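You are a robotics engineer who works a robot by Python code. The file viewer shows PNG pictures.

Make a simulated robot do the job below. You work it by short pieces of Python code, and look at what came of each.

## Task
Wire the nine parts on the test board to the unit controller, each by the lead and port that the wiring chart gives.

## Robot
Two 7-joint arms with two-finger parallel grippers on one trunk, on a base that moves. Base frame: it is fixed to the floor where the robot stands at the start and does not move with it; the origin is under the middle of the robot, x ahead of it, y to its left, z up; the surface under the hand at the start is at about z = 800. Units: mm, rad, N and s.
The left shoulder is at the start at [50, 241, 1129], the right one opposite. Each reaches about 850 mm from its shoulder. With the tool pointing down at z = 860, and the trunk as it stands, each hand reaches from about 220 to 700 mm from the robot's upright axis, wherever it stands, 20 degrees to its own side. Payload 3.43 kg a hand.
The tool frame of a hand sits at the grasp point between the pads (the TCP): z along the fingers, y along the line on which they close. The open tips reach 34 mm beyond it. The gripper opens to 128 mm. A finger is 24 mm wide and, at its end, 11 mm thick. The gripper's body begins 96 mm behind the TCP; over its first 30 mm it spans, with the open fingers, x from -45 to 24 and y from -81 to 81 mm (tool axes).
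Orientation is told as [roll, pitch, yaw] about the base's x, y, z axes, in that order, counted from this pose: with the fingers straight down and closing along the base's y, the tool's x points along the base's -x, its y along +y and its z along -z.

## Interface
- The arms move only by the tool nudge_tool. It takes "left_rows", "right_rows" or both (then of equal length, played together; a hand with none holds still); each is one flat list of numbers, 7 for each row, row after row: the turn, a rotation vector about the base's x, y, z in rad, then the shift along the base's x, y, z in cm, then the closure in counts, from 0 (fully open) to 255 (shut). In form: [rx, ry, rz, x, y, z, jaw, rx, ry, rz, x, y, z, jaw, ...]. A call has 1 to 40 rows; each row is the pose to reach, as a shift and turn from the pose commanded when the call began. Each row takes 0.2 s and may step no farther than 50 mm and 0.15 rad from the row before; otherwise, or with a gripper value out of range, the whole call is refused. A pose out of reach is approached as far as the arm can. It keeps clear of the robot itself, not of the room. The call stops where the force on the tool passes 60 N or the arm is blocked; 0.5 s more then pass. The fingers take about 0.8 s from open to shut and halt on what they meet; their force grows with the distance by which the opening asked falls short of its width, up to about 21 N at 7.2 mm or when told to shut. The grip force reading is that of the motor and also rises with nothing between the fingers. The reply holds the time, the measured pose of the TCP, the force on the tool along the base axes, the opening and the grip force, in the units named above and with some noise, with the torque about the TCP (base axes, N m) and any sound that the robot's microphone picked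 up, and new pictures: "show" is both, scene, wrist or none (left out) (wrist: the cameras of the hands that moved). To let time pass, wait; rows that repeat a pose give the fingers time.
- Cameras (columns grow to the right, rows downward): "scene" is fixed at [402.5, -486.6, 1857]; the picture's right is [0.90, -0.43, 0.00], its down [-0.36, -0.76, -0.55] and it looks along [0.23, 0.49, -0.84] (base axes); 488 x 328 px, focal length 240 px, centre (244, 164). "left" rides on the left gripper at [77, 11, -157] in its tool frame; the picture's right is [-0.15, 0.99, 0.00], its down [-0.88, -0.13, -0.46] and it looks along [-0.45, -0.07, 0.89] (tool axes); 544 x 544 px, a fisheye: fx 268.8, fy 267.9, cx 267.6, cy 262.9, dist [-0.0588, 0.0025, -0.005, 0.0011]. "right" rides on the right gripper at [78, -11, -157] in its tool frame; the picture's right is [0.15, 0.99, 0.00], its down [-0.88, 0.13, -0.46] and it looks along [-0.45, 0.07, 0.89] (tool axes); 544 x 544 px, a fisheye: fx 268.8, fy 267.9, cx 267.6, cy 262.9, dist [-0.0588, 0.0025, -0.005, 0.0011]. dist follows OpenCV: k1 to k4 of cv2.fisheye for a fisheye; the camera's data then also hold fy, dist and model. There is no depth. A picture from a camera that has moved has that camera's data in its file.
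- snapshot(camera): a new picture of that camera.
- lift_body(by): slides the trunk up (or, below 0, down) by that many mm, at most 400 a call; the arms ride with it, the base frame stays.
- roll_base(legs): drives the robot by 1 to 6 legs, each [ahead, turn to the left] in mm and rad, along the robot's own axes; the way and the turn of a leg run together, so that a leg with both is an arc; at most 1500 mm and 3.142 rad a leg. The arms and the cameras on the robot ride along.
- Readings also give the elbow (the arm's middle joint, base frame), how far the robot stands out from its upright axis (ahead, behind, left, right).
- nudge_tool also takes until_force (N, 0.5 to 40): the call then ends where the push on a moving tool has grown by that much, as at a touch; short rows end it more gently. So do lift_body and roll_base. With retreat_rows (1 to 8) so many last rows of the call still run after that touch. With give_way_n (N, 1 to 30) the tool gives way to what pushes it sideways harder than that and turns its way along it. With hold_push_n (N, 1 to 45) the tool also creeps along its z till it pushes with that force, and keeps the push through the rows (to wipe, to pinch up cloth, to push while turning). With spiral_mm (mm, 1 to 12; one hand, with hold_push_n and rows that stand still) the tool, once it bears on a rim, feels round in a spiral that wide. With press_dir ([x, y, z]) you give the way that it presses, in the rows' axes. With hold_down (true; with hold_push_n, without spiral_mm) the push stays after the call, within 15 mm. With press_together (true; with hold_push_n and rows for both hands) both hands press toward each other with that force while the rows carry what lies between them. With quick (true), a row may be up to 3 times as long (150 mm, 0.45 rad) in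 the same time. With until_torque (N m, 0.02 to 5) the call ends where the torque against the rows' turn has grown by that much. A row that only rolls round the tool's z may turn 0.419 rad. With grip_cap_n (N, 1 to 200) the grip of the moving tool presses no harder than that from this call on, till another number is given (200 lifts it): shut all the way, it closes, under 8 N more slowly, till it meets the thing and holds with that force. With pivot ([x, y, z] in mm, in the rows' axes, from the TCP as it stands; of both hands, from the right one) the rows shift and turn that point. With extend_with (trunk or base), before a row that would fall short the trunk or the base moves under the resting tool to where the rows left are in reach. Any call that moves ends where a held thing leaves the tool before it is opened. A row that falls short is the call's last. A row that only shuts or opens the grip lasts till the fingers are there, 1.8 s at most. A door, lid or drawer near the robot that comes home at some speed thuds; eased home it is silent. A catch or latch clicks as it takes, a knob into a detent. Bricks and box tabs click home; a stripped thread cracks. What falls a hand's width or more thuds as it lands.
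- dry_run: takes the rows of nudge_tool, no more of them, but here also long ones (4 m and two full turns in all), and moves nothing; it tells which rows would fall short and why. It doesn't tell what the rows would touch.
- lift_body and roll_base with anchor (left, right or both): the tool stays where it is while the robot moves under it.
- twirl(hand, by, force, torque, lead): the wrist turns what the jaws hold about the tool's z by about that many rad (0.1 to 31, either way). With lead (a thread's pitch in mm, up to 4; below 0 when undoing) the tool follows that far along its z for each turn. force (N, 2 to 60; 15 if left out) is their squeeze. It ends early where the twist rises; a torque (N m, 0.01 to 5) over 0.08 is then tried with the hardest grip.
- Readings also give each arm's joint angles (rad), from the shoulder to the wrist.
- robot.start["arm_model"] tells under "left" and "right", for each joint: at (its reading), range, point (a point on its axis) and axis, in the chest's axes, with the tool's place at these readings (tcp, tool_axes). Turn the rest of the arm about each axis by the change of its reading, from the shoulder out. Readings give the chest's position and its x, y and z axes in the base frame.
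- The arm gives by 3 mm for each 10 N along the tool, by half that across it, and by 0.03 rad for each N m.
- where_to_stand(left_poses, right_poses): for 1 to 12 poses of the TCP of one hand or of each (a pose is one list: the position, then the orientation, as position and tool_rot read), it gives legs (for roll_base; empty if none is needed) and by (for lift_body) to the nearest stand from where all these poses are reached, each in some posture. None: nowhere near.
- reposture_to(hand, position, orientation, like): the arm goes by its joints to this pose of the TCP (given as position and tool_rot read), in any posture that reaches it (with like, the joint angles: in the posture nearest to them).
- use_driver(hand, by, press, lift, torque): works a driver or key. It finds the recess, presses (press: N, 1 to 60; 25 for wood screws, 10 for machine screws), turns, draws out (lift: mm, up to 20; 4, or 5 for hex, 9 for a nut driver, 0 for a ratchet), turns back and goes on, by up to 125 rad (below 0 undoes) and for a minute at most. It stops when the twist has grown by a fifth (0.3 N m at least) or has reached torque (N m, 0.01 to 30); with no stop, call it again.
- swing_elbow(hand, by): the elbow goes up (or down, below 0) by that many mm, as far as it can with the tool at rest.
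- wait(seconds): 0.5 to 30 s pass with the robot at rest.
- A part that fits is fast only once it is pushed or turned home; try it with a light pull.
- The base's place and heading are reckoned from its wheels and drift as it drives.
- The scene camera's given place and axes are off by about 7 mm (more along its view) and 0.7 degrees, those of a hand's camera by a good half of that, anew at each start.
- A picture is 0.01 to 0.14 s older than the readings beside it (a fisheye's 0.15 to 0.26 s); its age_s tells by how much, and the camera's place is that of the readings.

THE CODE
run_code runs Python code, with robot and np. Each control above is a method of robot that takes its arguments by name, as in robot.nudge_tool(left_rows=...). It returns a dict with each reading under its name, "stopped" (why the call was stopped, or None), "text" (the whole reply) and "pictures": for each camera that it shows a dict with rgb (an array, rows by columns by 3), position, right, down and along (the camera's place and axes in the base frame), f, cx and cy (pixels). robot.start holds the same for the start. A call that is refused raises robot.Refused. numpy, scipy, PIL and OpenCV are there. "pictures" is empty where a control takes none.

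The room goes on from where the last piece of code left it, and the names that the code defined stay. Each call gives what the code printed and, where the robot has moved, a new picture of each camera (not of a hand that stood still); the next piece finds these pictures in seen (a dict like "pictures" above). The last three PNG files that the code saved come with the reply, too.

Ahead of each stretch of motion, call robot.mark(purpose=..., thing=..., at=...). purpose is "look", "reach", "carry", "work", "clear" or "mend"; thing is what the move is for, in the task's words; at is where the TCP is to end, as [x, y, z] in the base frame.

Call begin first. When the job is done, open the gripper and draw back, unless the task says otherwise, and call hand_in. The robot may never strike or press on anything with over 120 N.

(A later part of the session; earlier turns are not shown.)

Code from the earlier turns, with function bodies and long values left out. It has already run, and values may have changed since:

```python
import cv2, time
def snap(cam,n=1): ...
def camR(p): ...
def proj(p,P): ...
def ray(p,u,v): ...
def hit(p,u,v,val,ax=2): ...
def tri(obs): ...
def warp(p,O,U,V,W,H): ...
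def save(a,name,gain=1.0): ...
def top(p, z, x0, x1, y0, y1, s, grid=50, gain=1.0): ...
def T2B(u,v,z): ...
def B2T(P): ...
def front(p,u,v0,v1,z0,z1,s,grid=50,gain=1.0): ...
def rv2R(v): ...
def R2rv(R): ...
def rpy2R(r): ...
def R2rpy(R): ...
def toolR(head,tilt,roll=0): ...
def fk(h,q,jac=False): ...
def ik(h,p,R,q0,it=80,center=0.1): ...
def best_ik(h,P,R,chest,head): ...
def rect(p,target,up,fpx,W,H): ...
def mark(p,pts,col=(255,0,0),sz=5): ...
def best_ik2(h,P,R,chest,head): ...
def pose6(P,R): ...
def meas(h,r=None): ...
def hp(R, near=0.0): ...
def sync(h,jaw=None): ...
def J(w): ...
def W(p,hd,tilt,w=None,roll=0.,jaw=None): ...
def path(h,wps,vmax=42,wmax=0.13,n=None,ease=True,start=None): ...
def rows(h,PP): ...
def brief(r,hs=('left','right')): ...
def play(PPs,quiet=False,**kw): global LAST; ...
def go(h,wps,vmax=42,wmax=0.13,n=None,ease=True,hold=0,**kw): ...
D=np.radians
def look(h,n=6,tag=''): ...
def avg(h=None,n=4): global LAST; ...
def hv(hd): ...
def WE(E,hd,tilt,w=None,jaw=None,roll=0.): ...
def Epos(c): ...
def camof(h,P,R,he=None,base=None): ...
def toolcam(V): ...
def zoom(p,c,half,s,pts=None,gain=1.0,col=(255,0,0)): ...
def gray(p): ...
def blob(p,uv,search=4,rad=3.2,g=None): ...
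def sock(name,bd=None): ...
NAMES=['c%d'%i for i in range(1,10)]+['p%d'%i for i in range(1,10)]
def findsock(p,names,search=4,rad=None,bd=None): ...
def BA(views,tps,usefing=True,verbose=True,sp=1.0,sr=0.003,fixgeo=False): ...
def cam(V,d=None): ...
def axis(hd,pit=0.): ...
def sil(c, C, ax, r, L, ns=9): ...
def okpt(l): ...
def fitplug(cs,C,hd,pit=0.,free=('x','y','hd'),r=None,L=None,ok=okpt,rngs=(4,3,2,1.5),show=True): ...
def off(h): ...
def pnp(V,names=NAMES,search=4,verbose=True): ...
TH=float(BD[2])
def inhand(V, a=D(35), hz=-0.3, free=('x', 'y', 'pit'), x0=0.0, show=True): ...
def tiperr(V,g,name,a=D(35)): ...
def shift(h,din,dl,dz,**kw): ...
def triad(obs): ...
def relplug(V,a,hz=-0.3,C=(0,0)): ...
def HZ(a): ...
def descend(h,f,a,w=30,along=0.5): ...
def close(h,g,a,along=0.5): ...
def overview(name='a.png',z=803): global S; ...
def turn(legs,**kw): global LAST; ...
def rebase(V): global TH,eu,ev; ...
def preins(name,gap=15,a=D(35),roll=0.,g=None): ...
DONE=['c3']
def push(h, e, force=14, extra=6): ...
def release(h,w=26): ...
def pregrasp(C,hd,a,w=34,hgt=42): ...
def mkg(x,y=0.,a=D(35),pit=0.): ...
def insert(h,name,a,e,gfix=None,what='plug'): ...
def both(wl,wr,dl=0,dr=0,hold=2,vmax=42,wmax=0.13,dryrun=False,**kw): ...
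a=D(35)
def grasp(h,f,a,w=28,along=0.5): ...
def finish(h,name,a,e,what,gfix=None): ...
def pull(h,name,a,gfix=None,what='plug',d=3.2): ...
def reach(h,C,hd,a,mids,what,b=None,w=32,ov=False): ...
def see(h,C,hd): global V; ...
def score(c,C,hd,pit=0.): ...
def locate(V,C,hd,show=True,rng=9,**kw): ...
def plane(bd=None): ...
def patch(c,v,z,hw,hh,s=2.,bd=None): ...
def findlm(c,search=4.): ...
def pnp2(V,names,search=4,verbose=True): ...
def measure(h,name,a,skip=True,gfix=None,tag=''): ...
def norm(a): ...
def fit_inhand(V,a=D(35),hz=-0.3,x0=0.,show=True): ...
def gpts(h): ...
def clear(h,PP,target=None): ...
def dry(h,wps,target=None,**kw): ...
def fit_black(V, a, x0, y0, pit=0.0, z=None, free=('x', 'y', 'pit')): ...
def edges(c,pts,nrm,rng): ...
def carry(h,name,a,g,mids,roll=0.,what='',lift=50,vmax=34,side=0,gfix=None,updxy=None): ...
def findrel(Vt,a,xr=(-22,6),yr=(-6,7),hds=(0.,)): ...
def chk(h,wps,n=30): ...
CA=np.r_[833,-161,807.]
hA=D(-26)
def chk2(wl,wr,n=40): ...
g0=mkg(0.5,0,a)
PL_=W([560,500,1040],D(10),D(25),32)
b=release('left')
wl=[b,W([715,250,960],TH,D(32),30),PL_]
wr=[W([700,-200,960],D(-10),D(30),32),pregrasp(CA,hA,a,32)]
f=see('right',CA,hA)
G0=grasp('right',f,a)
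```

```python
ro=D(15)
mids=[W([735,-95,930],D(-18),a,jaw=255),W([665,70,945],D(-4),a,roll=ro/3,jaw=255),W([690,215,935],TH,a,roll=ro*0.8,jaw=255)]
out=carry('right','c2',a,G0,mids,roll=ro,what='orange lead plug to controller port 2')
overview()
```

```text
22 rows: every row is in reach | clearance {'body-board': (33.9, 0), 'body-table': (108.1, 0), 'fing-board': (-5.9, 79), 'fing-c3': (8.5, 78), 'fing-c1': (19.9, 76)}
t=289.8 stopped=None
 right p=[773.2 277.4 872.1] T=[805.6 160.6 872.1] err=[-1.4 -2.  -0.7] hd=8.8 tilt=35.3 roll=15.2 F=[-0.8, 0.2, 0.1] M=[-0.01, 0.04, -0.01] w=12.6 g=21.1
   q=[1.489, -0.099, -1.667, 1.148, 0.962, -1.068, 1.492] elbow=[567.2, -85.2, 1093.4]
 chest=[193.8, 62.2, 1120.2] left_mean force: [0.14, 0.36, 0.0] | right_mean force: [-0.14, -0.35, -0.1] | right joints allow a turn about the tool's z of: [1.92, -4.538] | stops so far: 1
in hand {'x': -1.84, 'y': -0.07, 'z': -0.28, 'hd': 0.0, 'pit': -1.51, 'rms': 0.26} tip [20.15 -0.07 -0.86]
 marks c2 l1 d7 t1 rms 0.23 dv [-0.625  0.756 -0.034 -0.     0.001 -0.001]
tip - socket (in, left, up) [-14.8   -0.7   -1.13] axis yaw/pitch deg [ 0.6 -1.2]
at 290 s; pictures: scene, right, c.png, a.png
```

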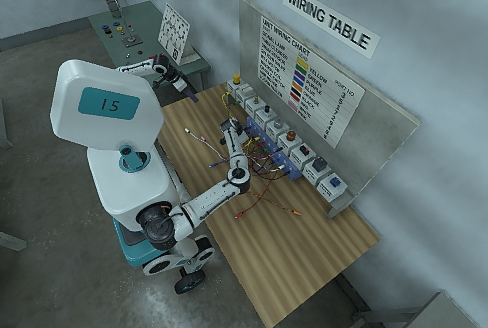

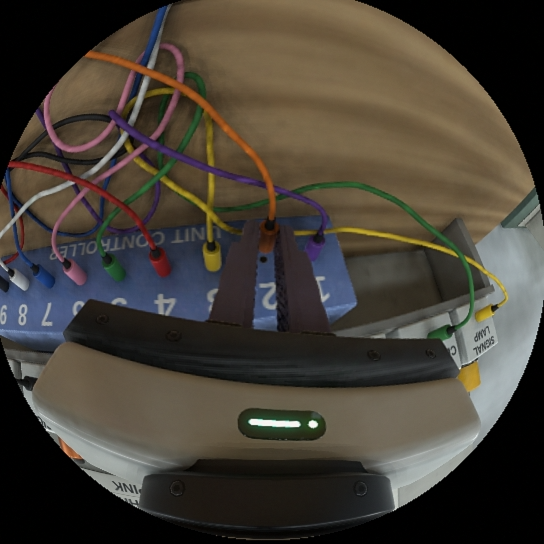

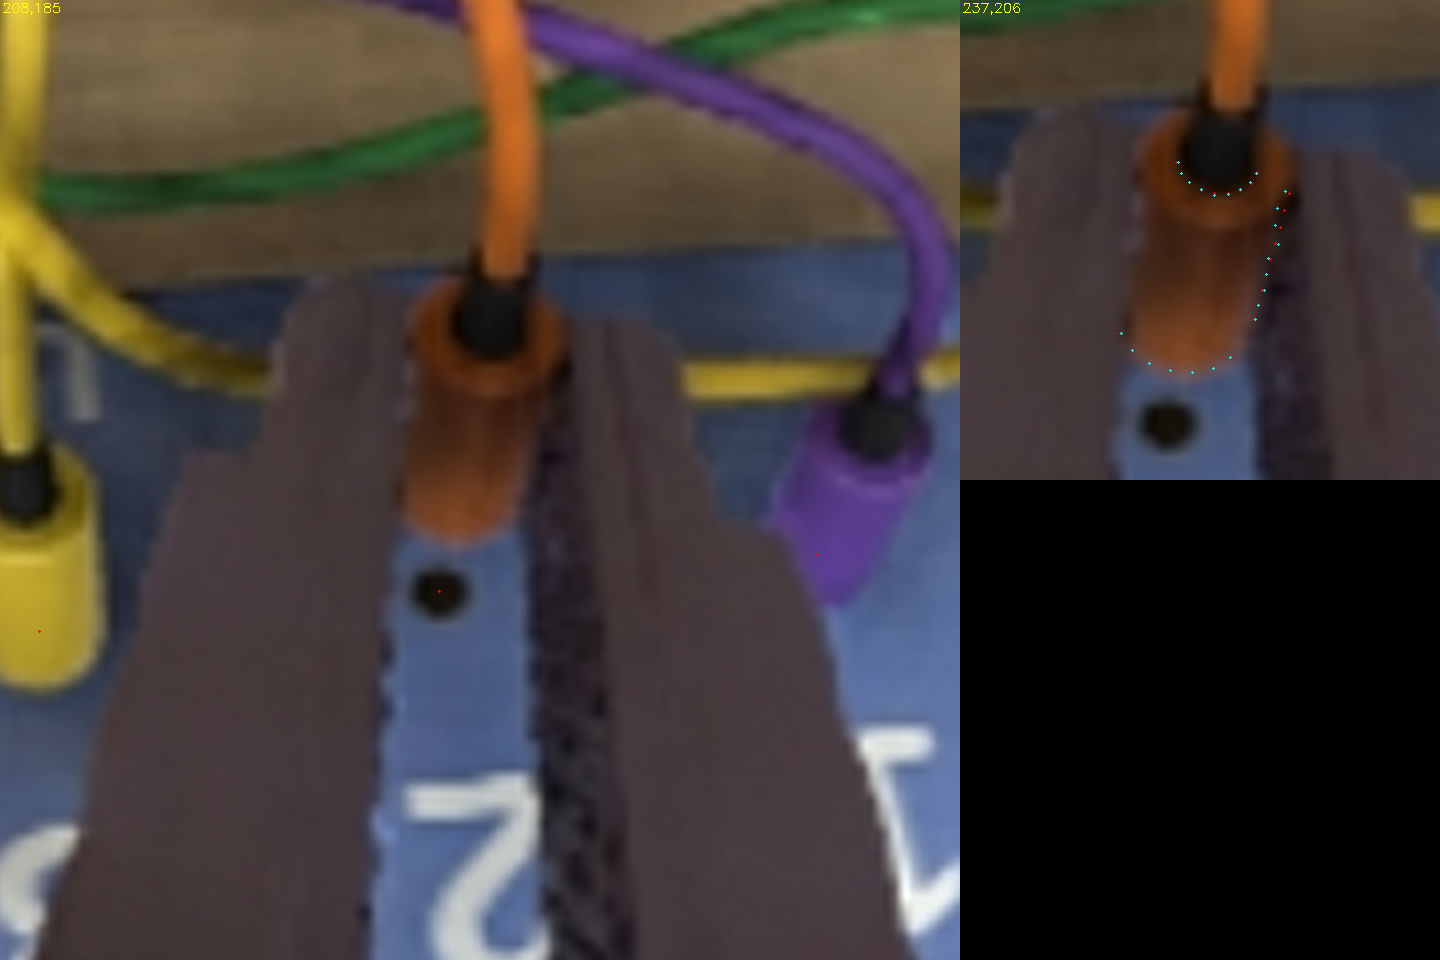

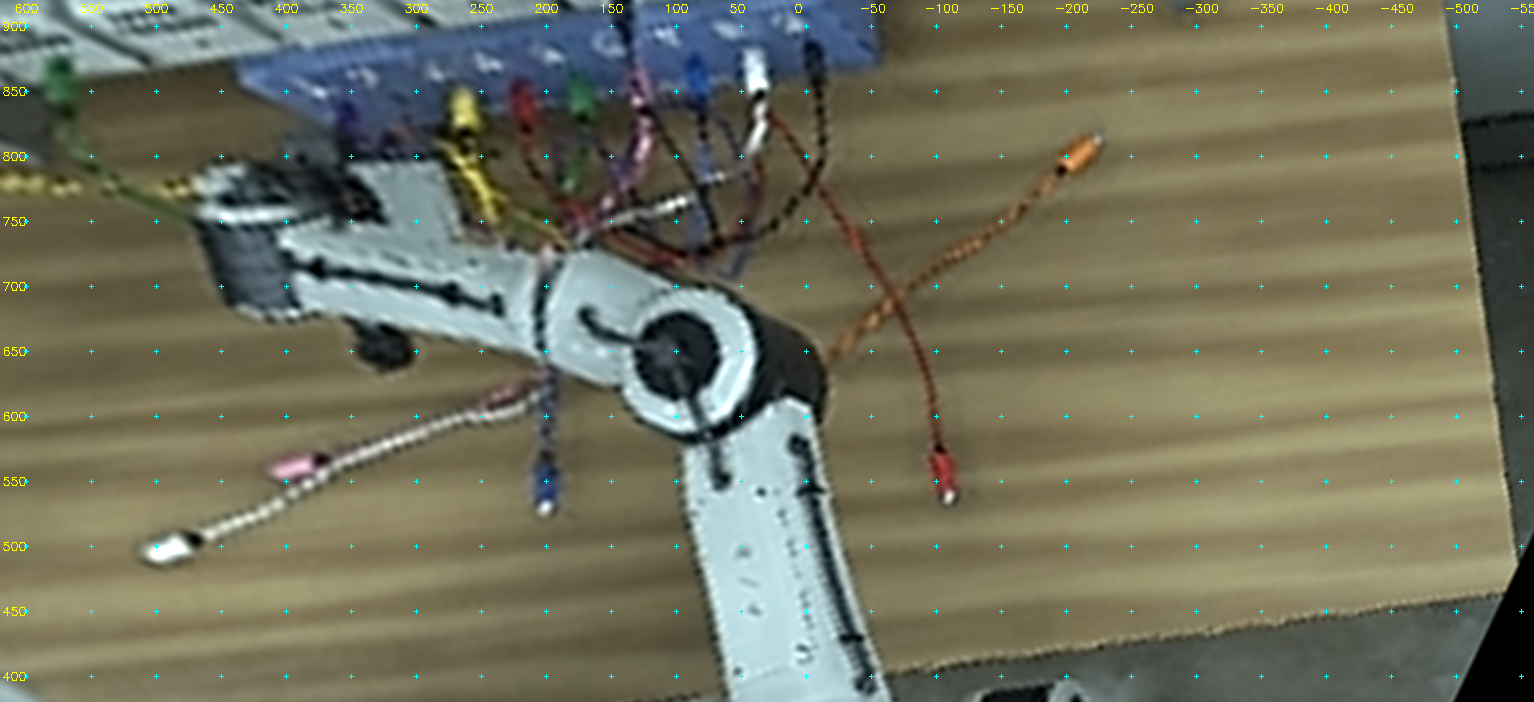

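```python
V,g,e=out
pnp2(V,[n for n in NAMES if n not in DONE],verbose=True)
```

```text
dv [-0.6252  0.7556 -0.0336 -0.0001  0.0009 -0.0015] {'c2': [0.06, -0.07], 'l1': [-0.09, 0.08], 'd7': [0.03, -0.05], 't1': [-0.27, 0.33]}
at 290 s; pictures: none, as the robot has not moved
```

```python
V,g,e=finish('right','c2',a,e,'orange lead plug in controller port 2')
```

```text
in hand {'x': -1.25, 'y': -0.03, 'z': -0.28, 'hd': 0.0, 'pit': -0.17, 'rms': 0.3} tip [20.75 -0.03 -0.35]
 marks l1 d7 t1 rms 0.07 dv [-0.221 -1.054  0.408  0.002 -0.001 -0.   ]
tip - socket (in, left, up) [-1.89  0.08  1.28] axis yaw/pitch deg [0.3 0.2]
t=294.1 stopped=stopped in row 12 (right hand): the force on the tool changed by as much as was asked; the commanded pose now lies on the row's line, as far along as the tool got
 right p=[796.1 282.6 872.2] T=[829.  162.3 872.2] err=[-8.  -1.9 -0.7] hd=8.5 tilt=35.0 roll=14.9 F=[-4.1, -2.5, 2.0] M=[-0.04, 0.05, -0.05] w=12.6 g=20.9
   q=[1.475, -0.147, -1.639, 1.004, 0.997, -1.037, 1.388] elbow=[563.2, -67.2, 1089.1]
 chest=[193.5, 62.0, 1120.2] right joints allow a turn about the tool's z of: [1.92, -4.538] | heard: snap | stops so far: 1 | stopped in row 12 (right hand): the force on the tool changed by as much as was asked; the commanded pose now lies on the row's line, as far along as the tool got
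in hand {'x': -1.58, 'y': -0.04, 'z': -0.28, 'hd': 0.0, 'pit': -1.07, 'rms': 0.29} tip [20.42 -0.04 -0.69]
 marks l1 d4 d6 d7 rms 0.12 dv [-1.313  0.165  1.16   0.001 -0.    -0.002]
tip - socket (in, left, up) [8.05 0.24 0.16] axis yaw/pitch deg [ 0.2 -1. ]
pull: force along pin 2.2 N, side -1.4, up 0.7 []
in hand {'x': -1.59, 'y': -0.04, 'z': -0.28, 'hd': 0.0, 'pit': -1.09, 'rms': 0.29} tip [20.41 -0.04 -0.7 ]
 marks l1 d4 d6 d7 t1 rms 0.24 dv [-0.998 -0.113  0.939  0.001 -0.001  0.   ]
tip - socket (in, left, up) [ 8.35 -0.03  0.08] axis yaw/pitch deg [ 0.2 -0.5]
DONE ['c3', 'p1', 'c9', 'c7', 'c6', 'c8', 'c5', 'c1', 'p2', 'p6', 'c4', 'c2']
at 295 s; pictures: scene, right, c.png
```

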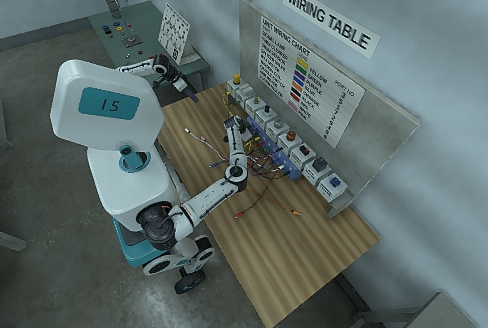

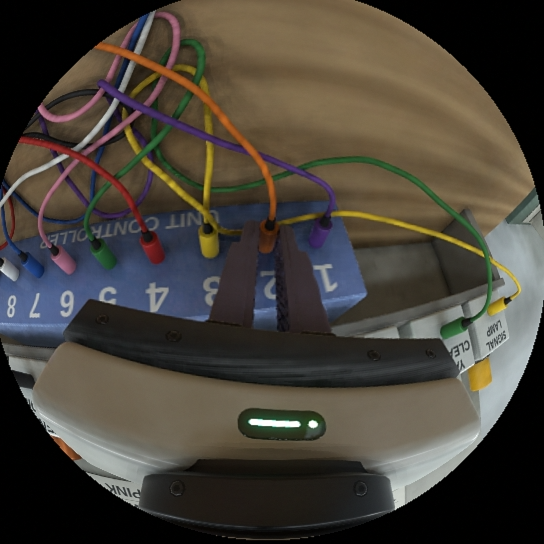

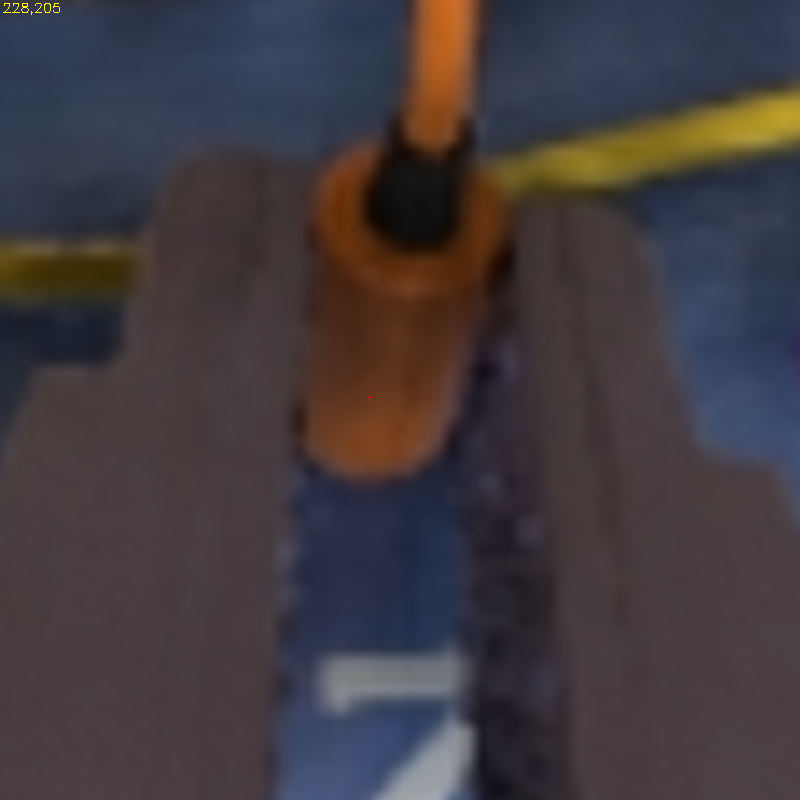

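```python
S=snap('scene',8); save(top(S,807,640,920,-330,30,4,gain=1.3),'a.png')
```

```text
at 295 s; pictures: a.png
```

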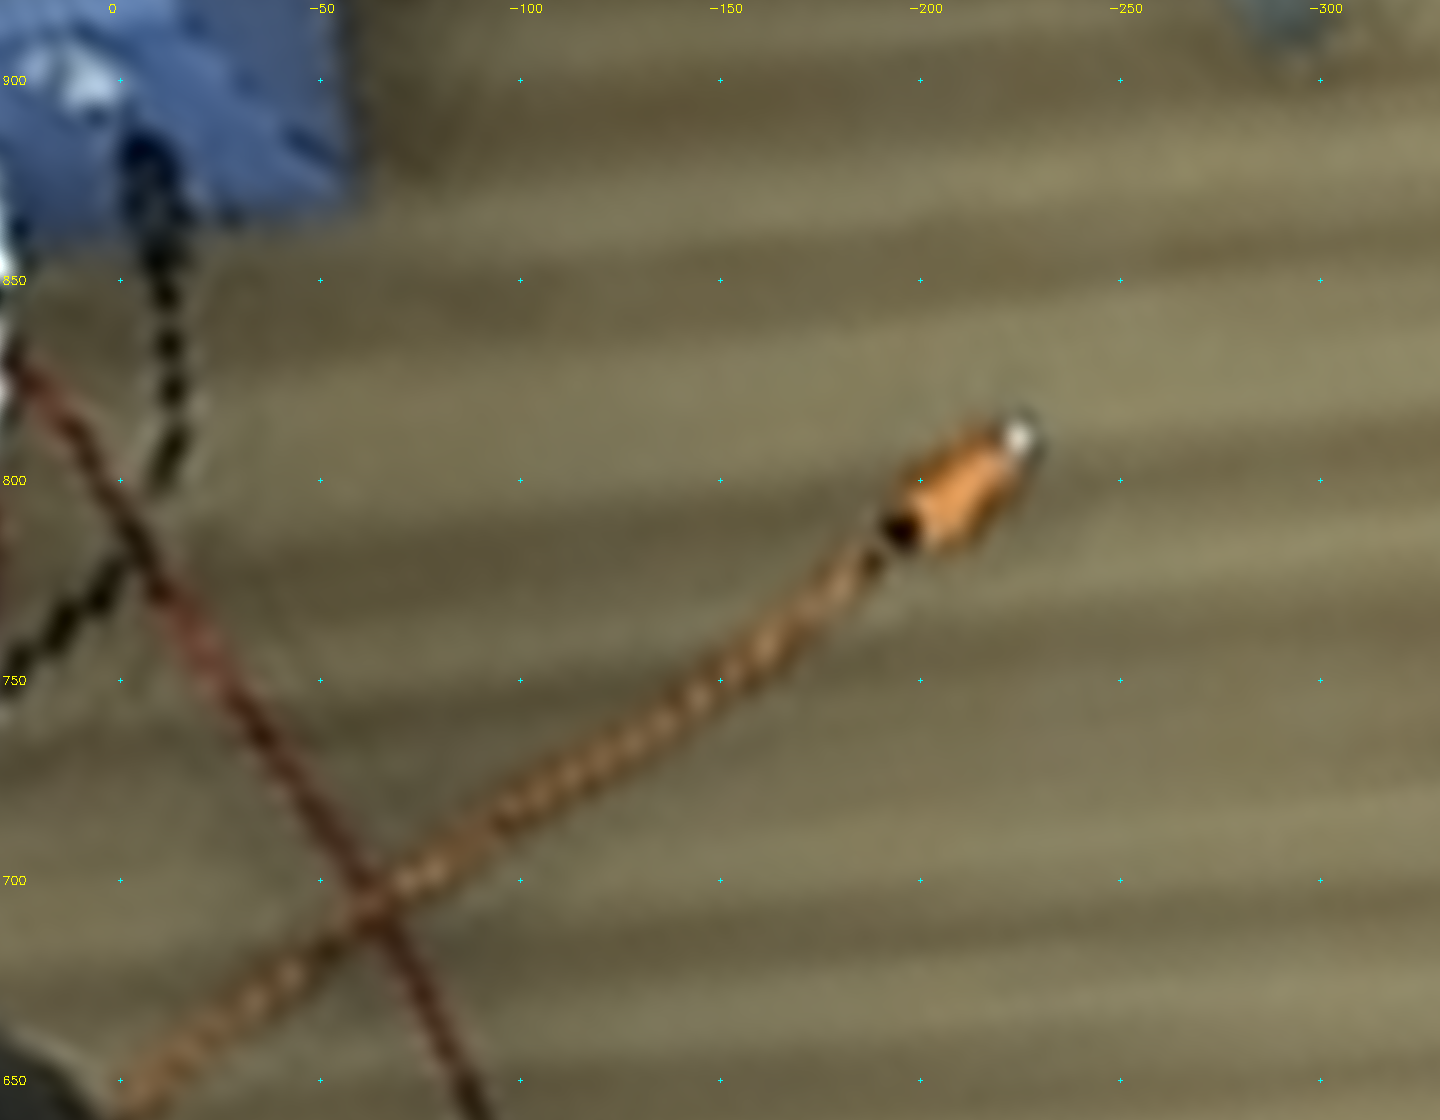

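```python
b=release('right')
f=reach('right',[805,-200],D(-50),a,[W([700,200,955],D(2),a,30,roll=D(8)),W([670,30,960],D(-18),a,32),W([735,-125,925],D(-43),a,32)],'orange lead plug',b,w=32)
```

```text
opened 25.7 [-1.1, 0.8, -0.3]
18 rows: every row is in reach | clearance {'body-board': (43.5, 79), 'body-table': (99.7, 79), 'fing-board': (5.0, 0), 'fing-c3': (4.8, 0), 'fing-c1': (15.9, 0)}
t=301.2 stopped=None
 right p=[ 783.4 -174.2  876. ] T=[ 749.2 -287.6  876. ] err=[-0.1  0.1 -0.9] hd=-49.9 tilt=35.6 roll=0.2 F=[-0.5, -0.7, 0.0] M=[0.01, -0.01, 0.0] w=31.8 g=0.1
   q=[1.653, 0.7, -1.831, 1.686, 1.045, -1.618, 2.021] elbow=[542.7, -323.2, 1132.0]
 chest=[192.3, 63.0, 1117.2] left_mean force: [0.24, 0.07, 0.1] | right_mean force: [-0.09, 0.04, -0.16] | right joints allow a turn about the tool's z of: [1.047, -5.061] | stops so far: 1
{'x': 805.46, 'y': -197.3, 'z': 807.0, 'hd': -49.72, 'pit': 0.0, 'r': 7.0, 'L': 26.6, 'rms': 0.51}
at 301 s; pictures: scene, right, b.png, c.png, a.png
```

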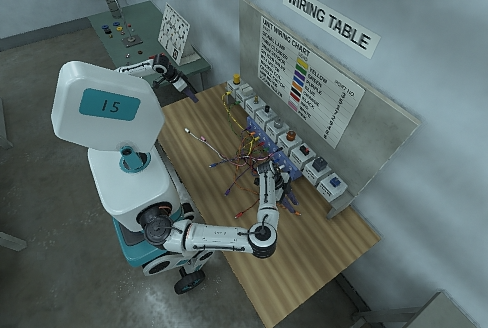

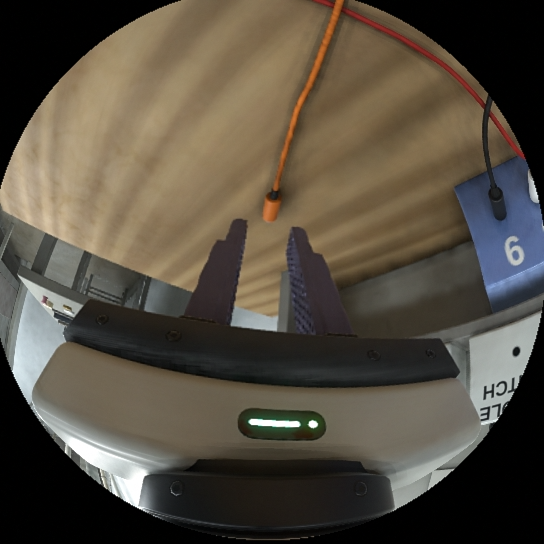

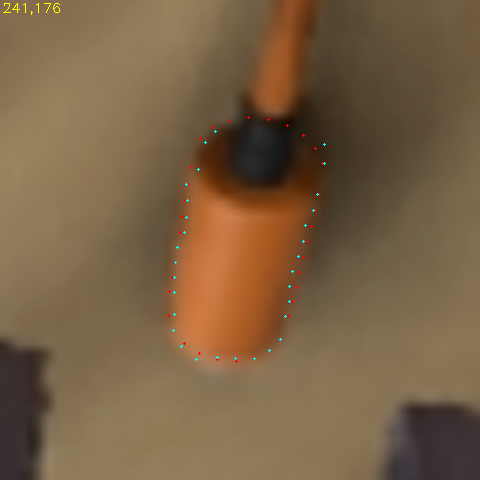

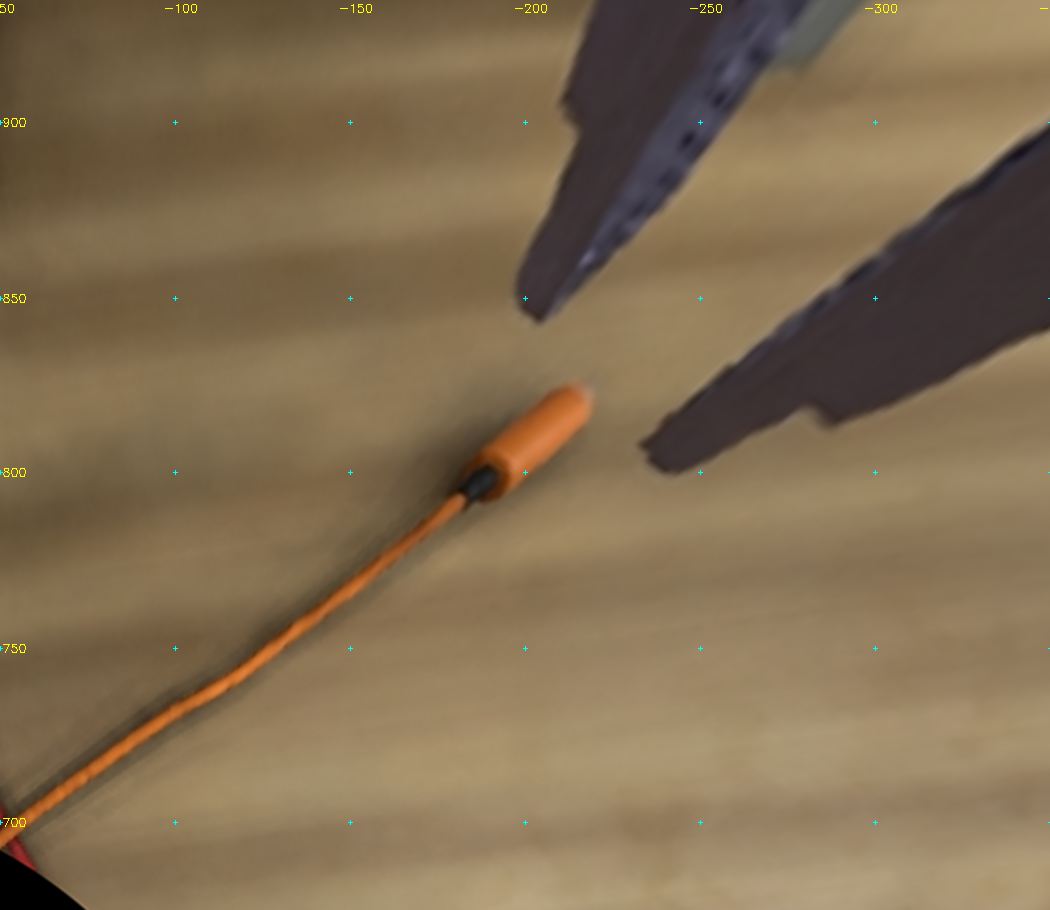

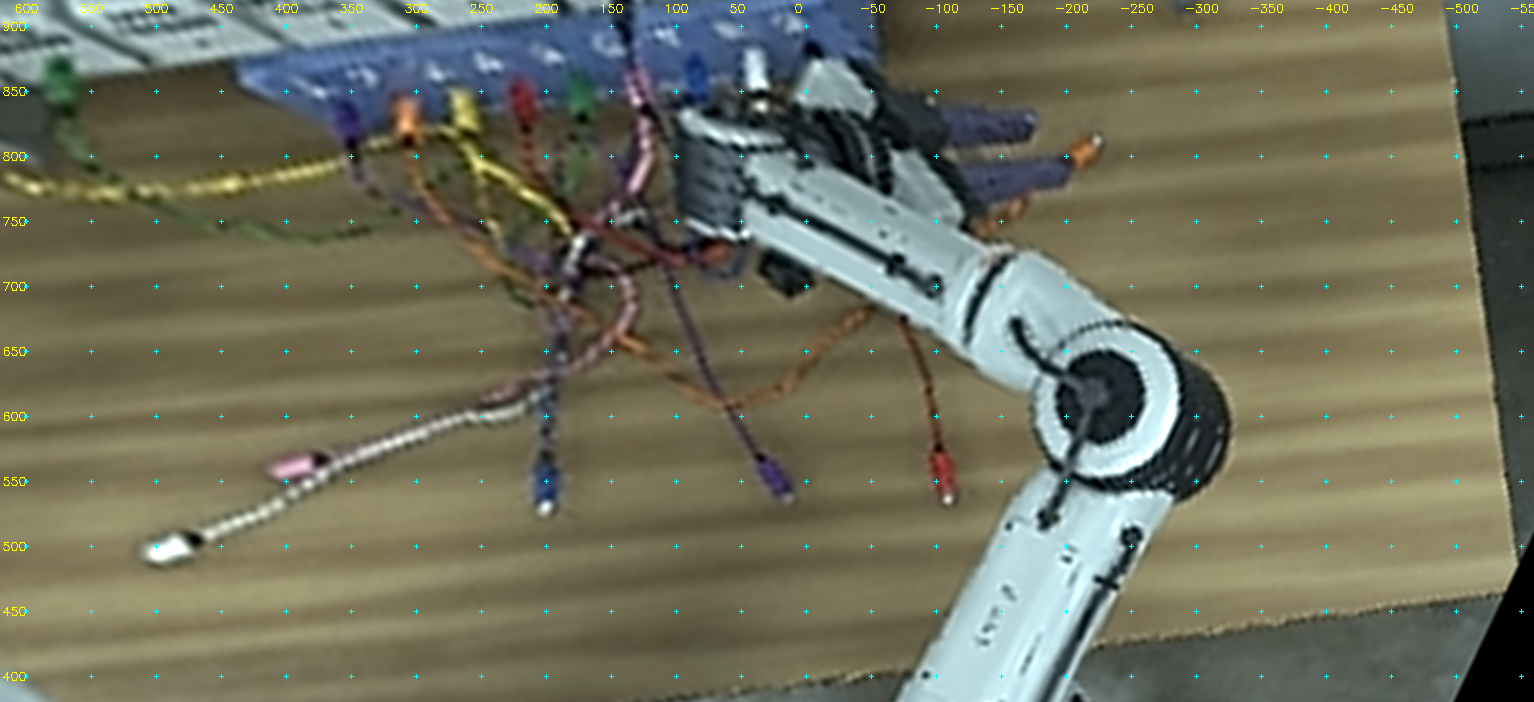

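```python
G0=grasp('right',f,a)
```

```text
t=304.9 stopped=stopped in row 10 (right hand): the force on the tool changed by as much as was asked; the commanded pose now lies on the row's line, as far along as the tool got
 right p=[ 793.8 -181.2  834.3] T=[ 758.5 -296.1  834.3] err=[0.6 1.6 2.4] hd=-49.9 tilt=35.6 roll=0.2 F=[-0.7, 0.3, 0.2] M=[-0.04, 0.0, -0.01] w=27.7 g=0.1
   q=[1.585, 0.682, -1.874, 1.613, 0.991, -1.527, 2.028] elbow=[546.9, -317.7, 1113.9]
 chest=[192.8, 62.3, 1116.1] right joints allow a turn about the tool's z of: [1.047, -5.061] | stops so far: 1 | stopped in row 10 (right hand): the force on the tool changed by as much as was asked; the commanded pose now lies on the row's line, as far along as the tool got
{'x': 1.47, 'y': -1.68, 'z': -0.28, 'hd': -0.76, 'pit': 0.0, 'r': 7.0, 'L': 26.6, 'rms': 0.41}
E [ 806.4 -196.1  806.4] aim [ 805.8 -197.7  807.6]
t=306.4 stopped=None
 right p=[ 792.9 -185.9  834.7] T=[ 756.9 -300.6  834.7] err=[-0.9 -2.1  0.4] hd=-49.9 tilt=35.6 roll=0.2 F=[-0.2, -0.1, 0.4] M=[-0.05, -0.01, 0.01] w=12.9 g=20.9
   q=[1.585, 0.691, -1.874, 1.62, 0.99, -1.525, 2.026] elbow=[544.6, -318.6, 1114.6]
 chest=[192.8, 62.3, 1116.1] left_mean force: [-0.07, 0.41, -0.01] | right_mean force: [0.06, -0.34, 0.42] | right joints allow a turn about the tool's z of: [1.047, -5.061] | stops so far: 1
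in hand {'x': -1.32, 'y': -0.16, 'z': -0.28, 'hd': 0.0, 'pit': -1.62, 'rms': 0.3} tip [20.67 -0.16 -0.9 ]
at 306 s; pictures: scene, right, b.png
```

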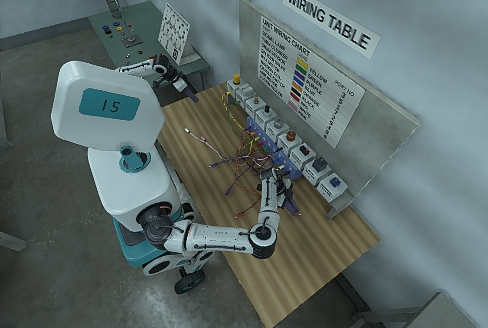

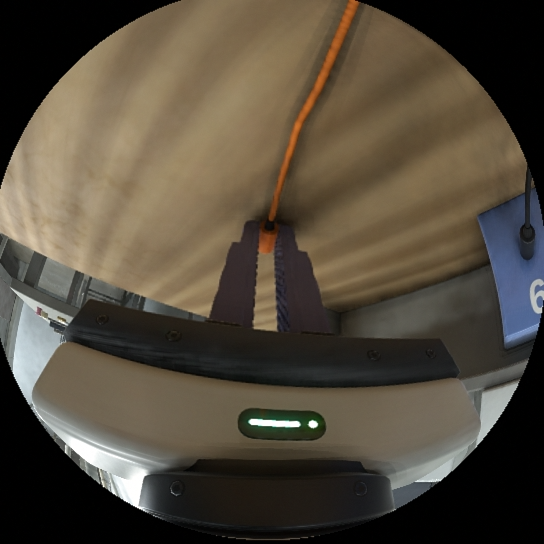

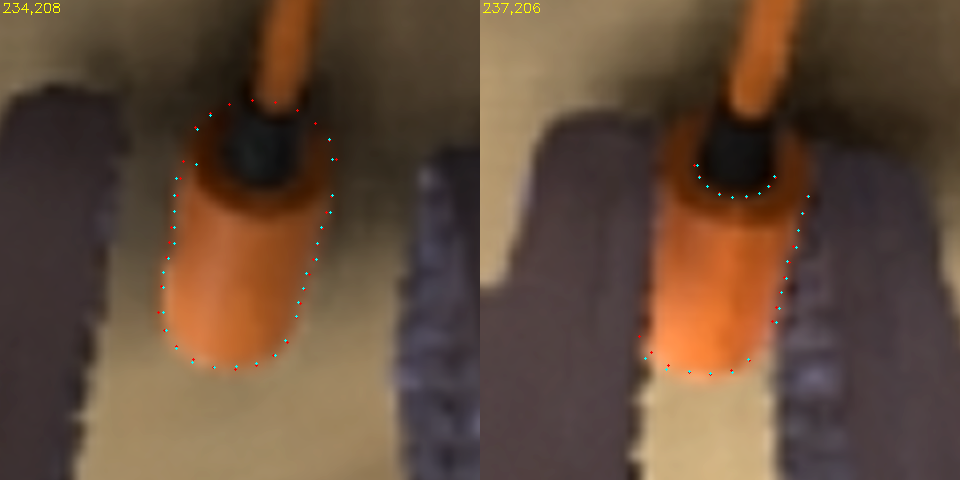

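```python
mids=[W([740,-115,960],D(-30),a,jaw=255),W([712,40,1012],D(-4),a,jaw=255)]
out=carry('right','p5',a,G0,mids,roll=0.,what='orange lead plug to the WAX MOTOR socket')
overview()
```

```text
18 rows: every row is in reach | clearance {'body-board': (42.6, 0), 'body-table': (105.9, 0), 'fing-board': (-6.2, 79)}
t=310.3 stopped=None
 right p=[791.9 155.5 981.5] T=[806.2  37.2 981.5] err=[-1.2 -0.6  1.7] hd=8.3 tilt=35.1 roll=0.3 F=[-0.3, -0.2, -0.7] M=[0.01, -0.02, -0.01] w=12.9 g=21.0
   q=[1.756, 0.141, -1.644, 1.391, 1.173, -1.36, 1.295] elbow=[578.1, -154.9, 1173.2]
 chest=[193.7, 62.8, 1117.9] left_mean force: [-0.13, 0.08, -0.38] | right_mean force: [0.2, -0.05, 0.06] | right joints allow a turn about the tool's z of: [2.443, -4.363] | stops so far: 1
in hand {'x': -1.2, 'y': -0.09, 'z': -0.28, 'hd': 0.0, 'pit': -1.17, 'rms': 0.39} tip [20.8  -0.09 -0.73]
 marks p3 p4 p7 p8 d1 l1 d2 d3 d4 l4 d6 l6 d7 l7 l8 d9 t3 rms 0.27 dv [-1.272 -0.053 -0.849  0.    -0.    -0.002]
tip - socket (in, left, up) [-14.39  -0.46   0.53] axis yaw/pitch deg [-0.3 -1. ]
at 310 s; pictures: scene, right, c.png, a.png
```

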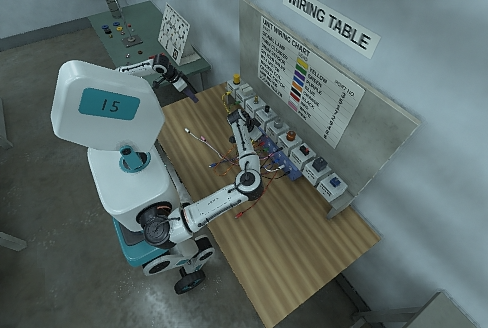

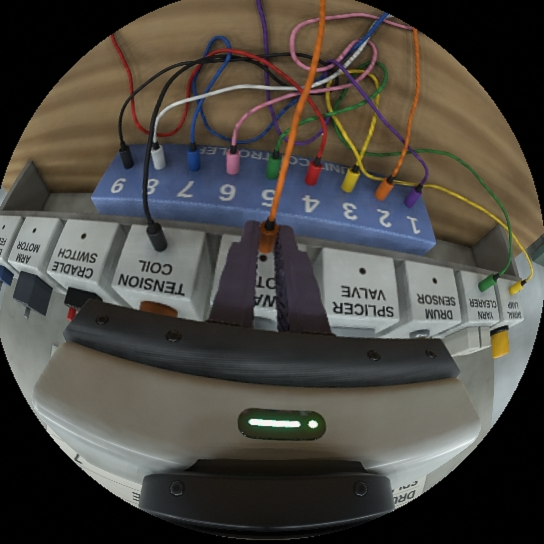

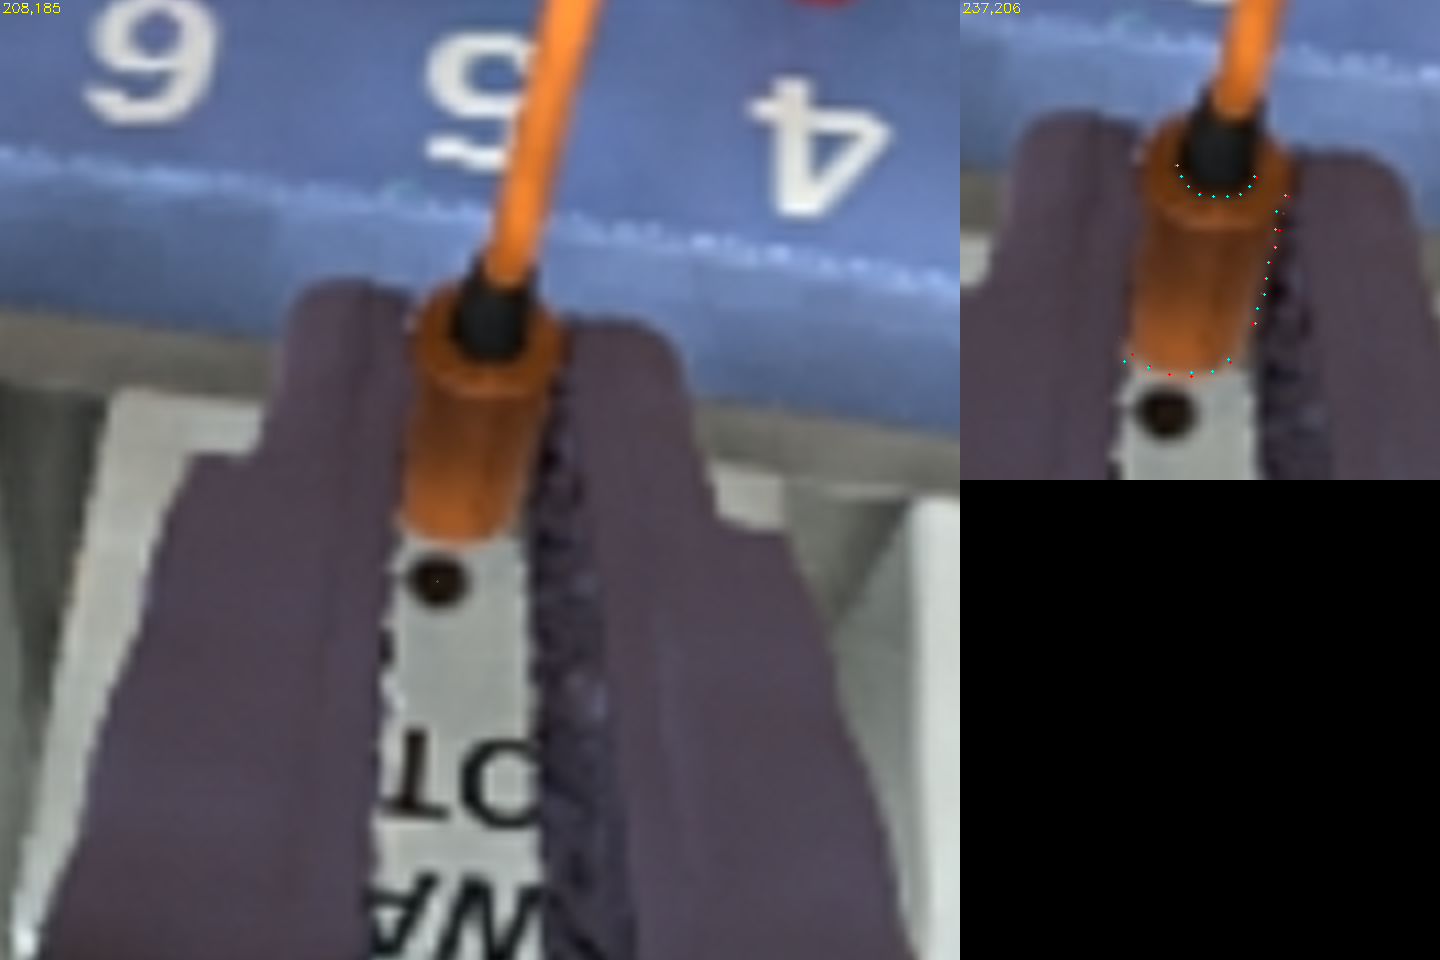

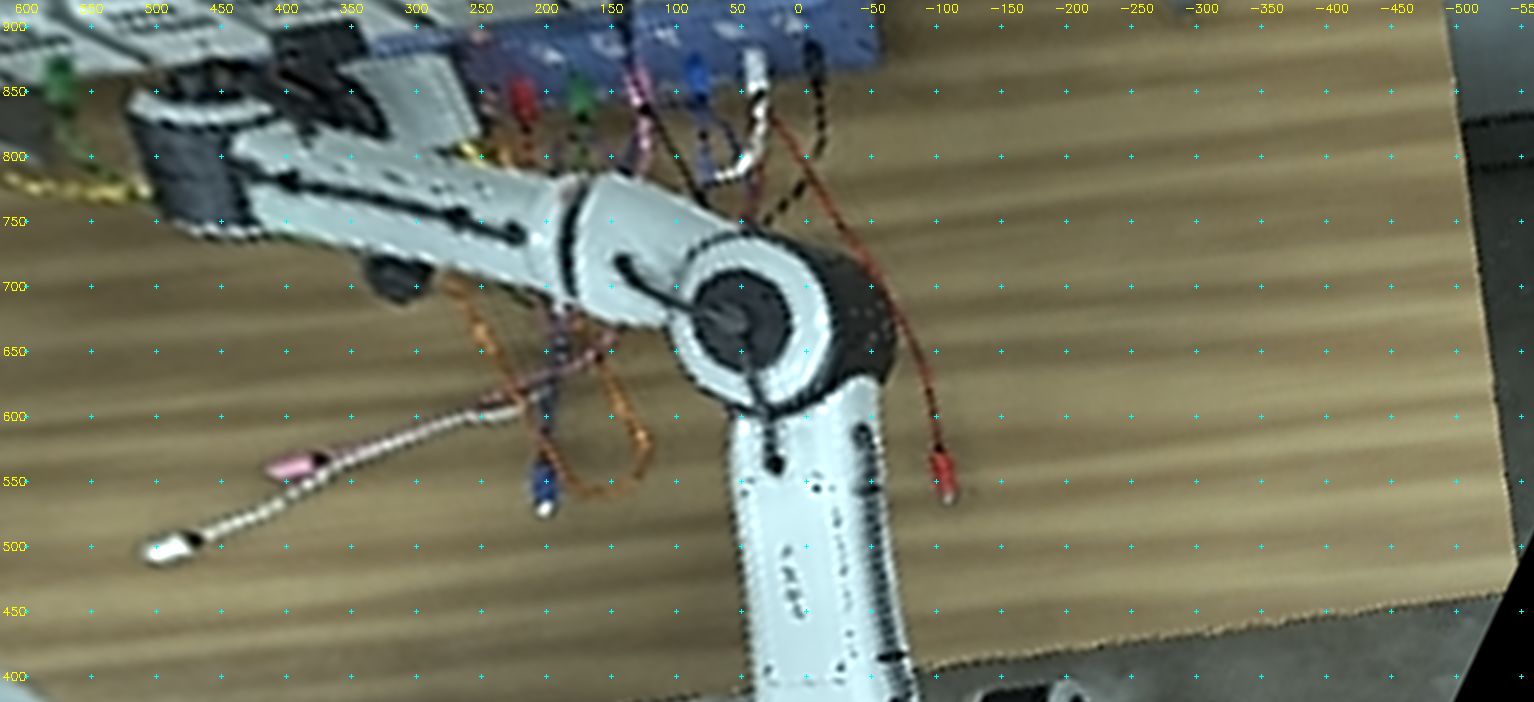

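```python
V,g,e=out; V,g,e=finish('right','p5',a,e,'orange lead plug in the WAX MOTOR socket'); overview()
```

```text
in hand {'x': 3.7, 'y': 0.2, 'z': -0.28, 'hd': 0.0, 'pit': -2.77, 'rms': 0.45} tip [25.68  0.2  -1.35]
 marks p3 p4 p7 p8 d1 d2 d3 d4 l4 d5 d6 l6 d7 l7 l8 d9 t3 rms 0.30 dv [-0.737  1.004  0.369  0.003 -0.     0.001]
tip - socket (in, left, up) [ 2.74  0.49 -0.99] axis yaw/pitch deg [ 0.4 -2.6]
t=313.8 stopped=None
 right p=[813.5 157.8 979.7] T=[827.9  36.3 979.7] err=[-4.3 -2.  -0.3] hd=8.7 tilt=34.5 roll=0.1 F=[-10.0, -2.3, 0.1] M=[-0.08, 0.27, -0.08] w=12.9 g=20.9
   q=[1.738, 0.106, -1.634, 1.271, 1.187, -1.333, 1.203] elbow=[578.7, -143.7, 1166.9]
 chest=[192.0, 62.4, 1117.9] right joints allow a turn about the tool's z of: [2.443, -4.189] | heard: snap | stops so far: 1
in hand {'x': -0.74, 'y': -0.1, 'z': -0.28, 'hd': 0.0, 'pit': 0.15, 'rms': 0.28} tip [21.26 -0.1  -0.22]
 marks p3 p4 p7 p8 d1 d2 d3 d4 l4 d5 d6 l6 d7 l7 d9 t3 rms 0.28 dv [-1.246  1.157  0.434  0.001 -0.    -0.003]
tip - socket (in, left, up) [7.66 0.03 0.08] axis yaw/pitch deg [ 0.1 -0.3]
pull: force along pin 6.0 N, side 3.4, up -2.0 []
in hand {'x': -0.86, 'y': 0.05, 'z': -0.28, 'hd': 0.0, 'pit': -0.05, 'rms': 0.37} tip [21.14  0.05 -0.3 ]
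 marks p3 p4 p7 p8 d1 d2 d3 d4 l4 d5 d6 l6 d7 l7 d9 rms 0.30 dv [-1.105  0.89   0.304  0.     0.    -0.003]
tip - socket (in, left, up) [7.87 0.05 0.07] axis yaw/pitch deg [0.4 0.6]
DONE ['c3', 'p1', 'c9', 'c7', 'c6', 'c8', 'c5', 'c1', 'p2', 'p6', 'c4', 'c2', 'p5']
at 315 s; pictures: scene, right, c.png, a.png
```

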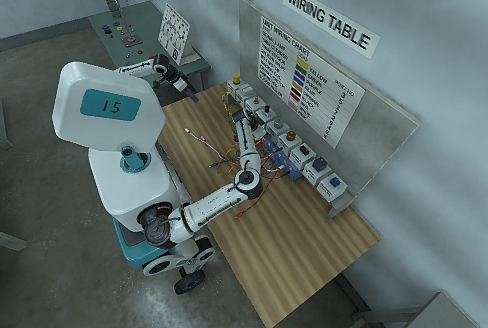

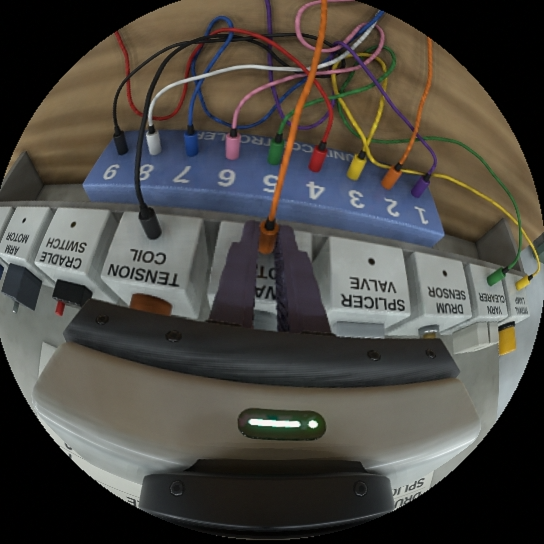

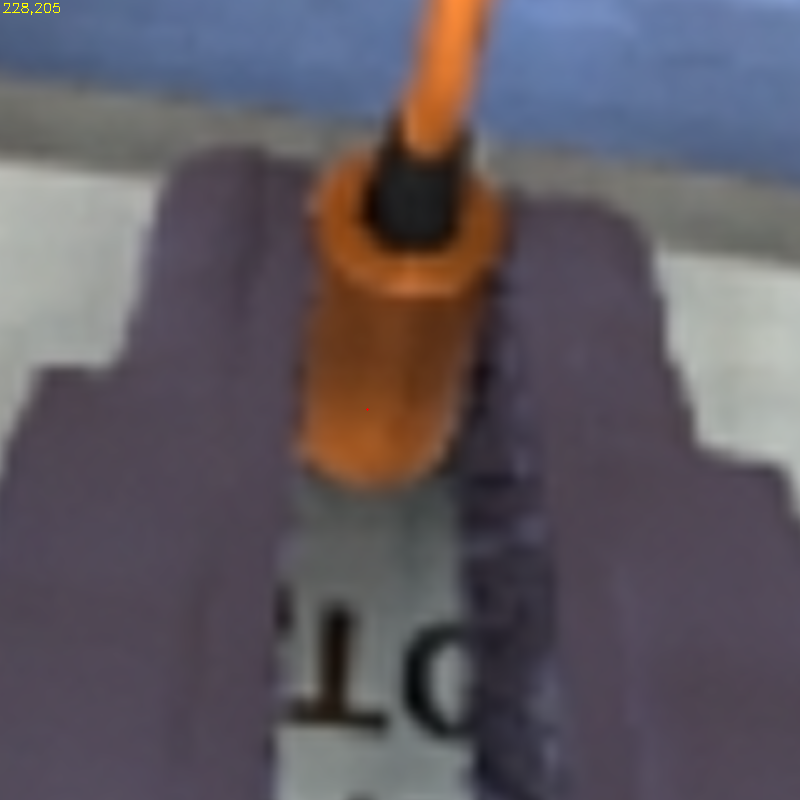

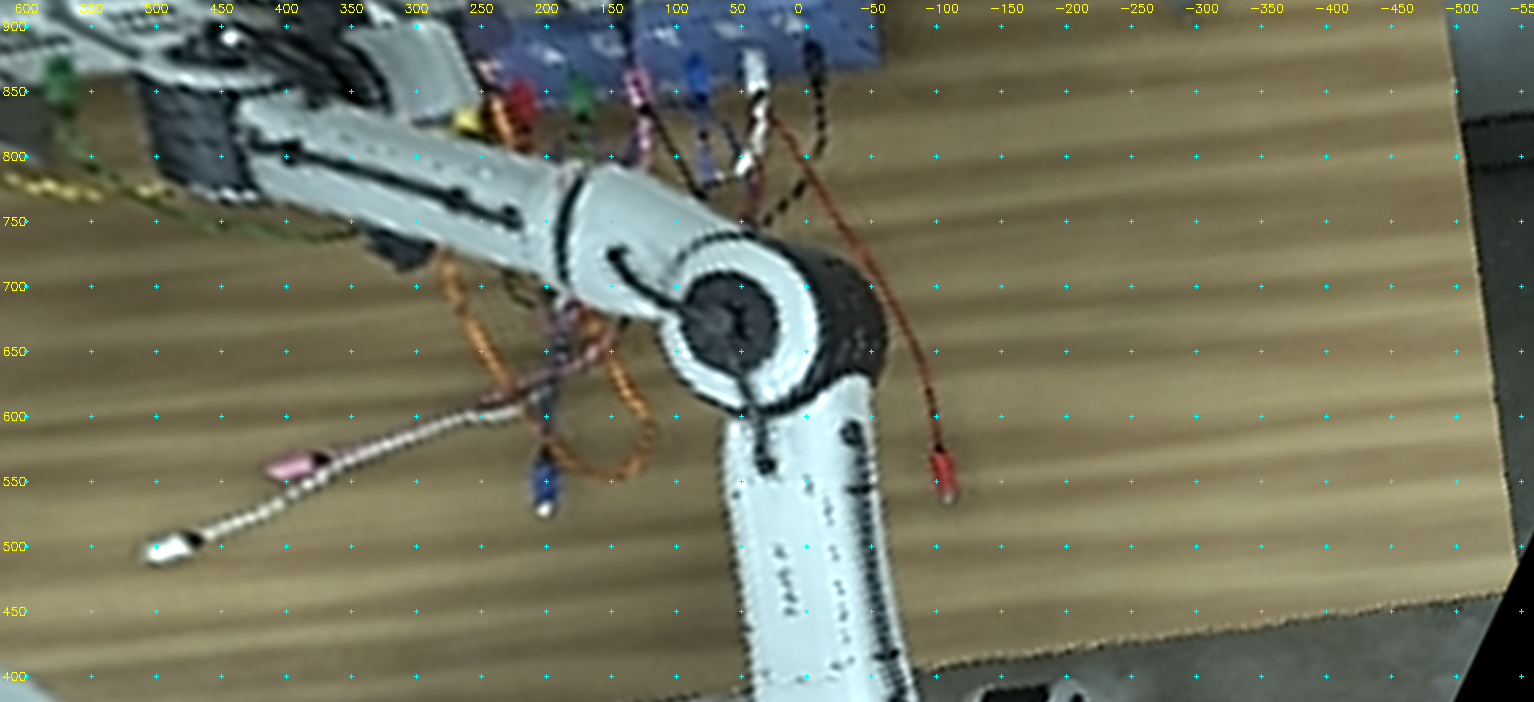

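```python
V=look('right',8,'tangle')
im=V['rgb'][0:230,70:520].astype(np.float32)
save(np.clip(cv2.resize(im,None,fx=3.5,fy=3.5,interpolation=cv2.INTER_CUBIC)*1.4,0,255).astype(np.uint8),'b.png')
save(top(cam(V),806,620,880,-60,400,3.4,gain=1.4),'c.png')
V2=look('left',8,'tangle')
im=V2['rgb'][50:330,0:300].astype(np.float32)
save(np.clip(cv2.resize(im,None,fx=4,fy=4,interpolation=cv2.INTER_CUBIC)*1.2,0,255).astype(np.uint8),'a.png')
```

```text
at 315 s; pictures: b.png, c.png, a.png
```

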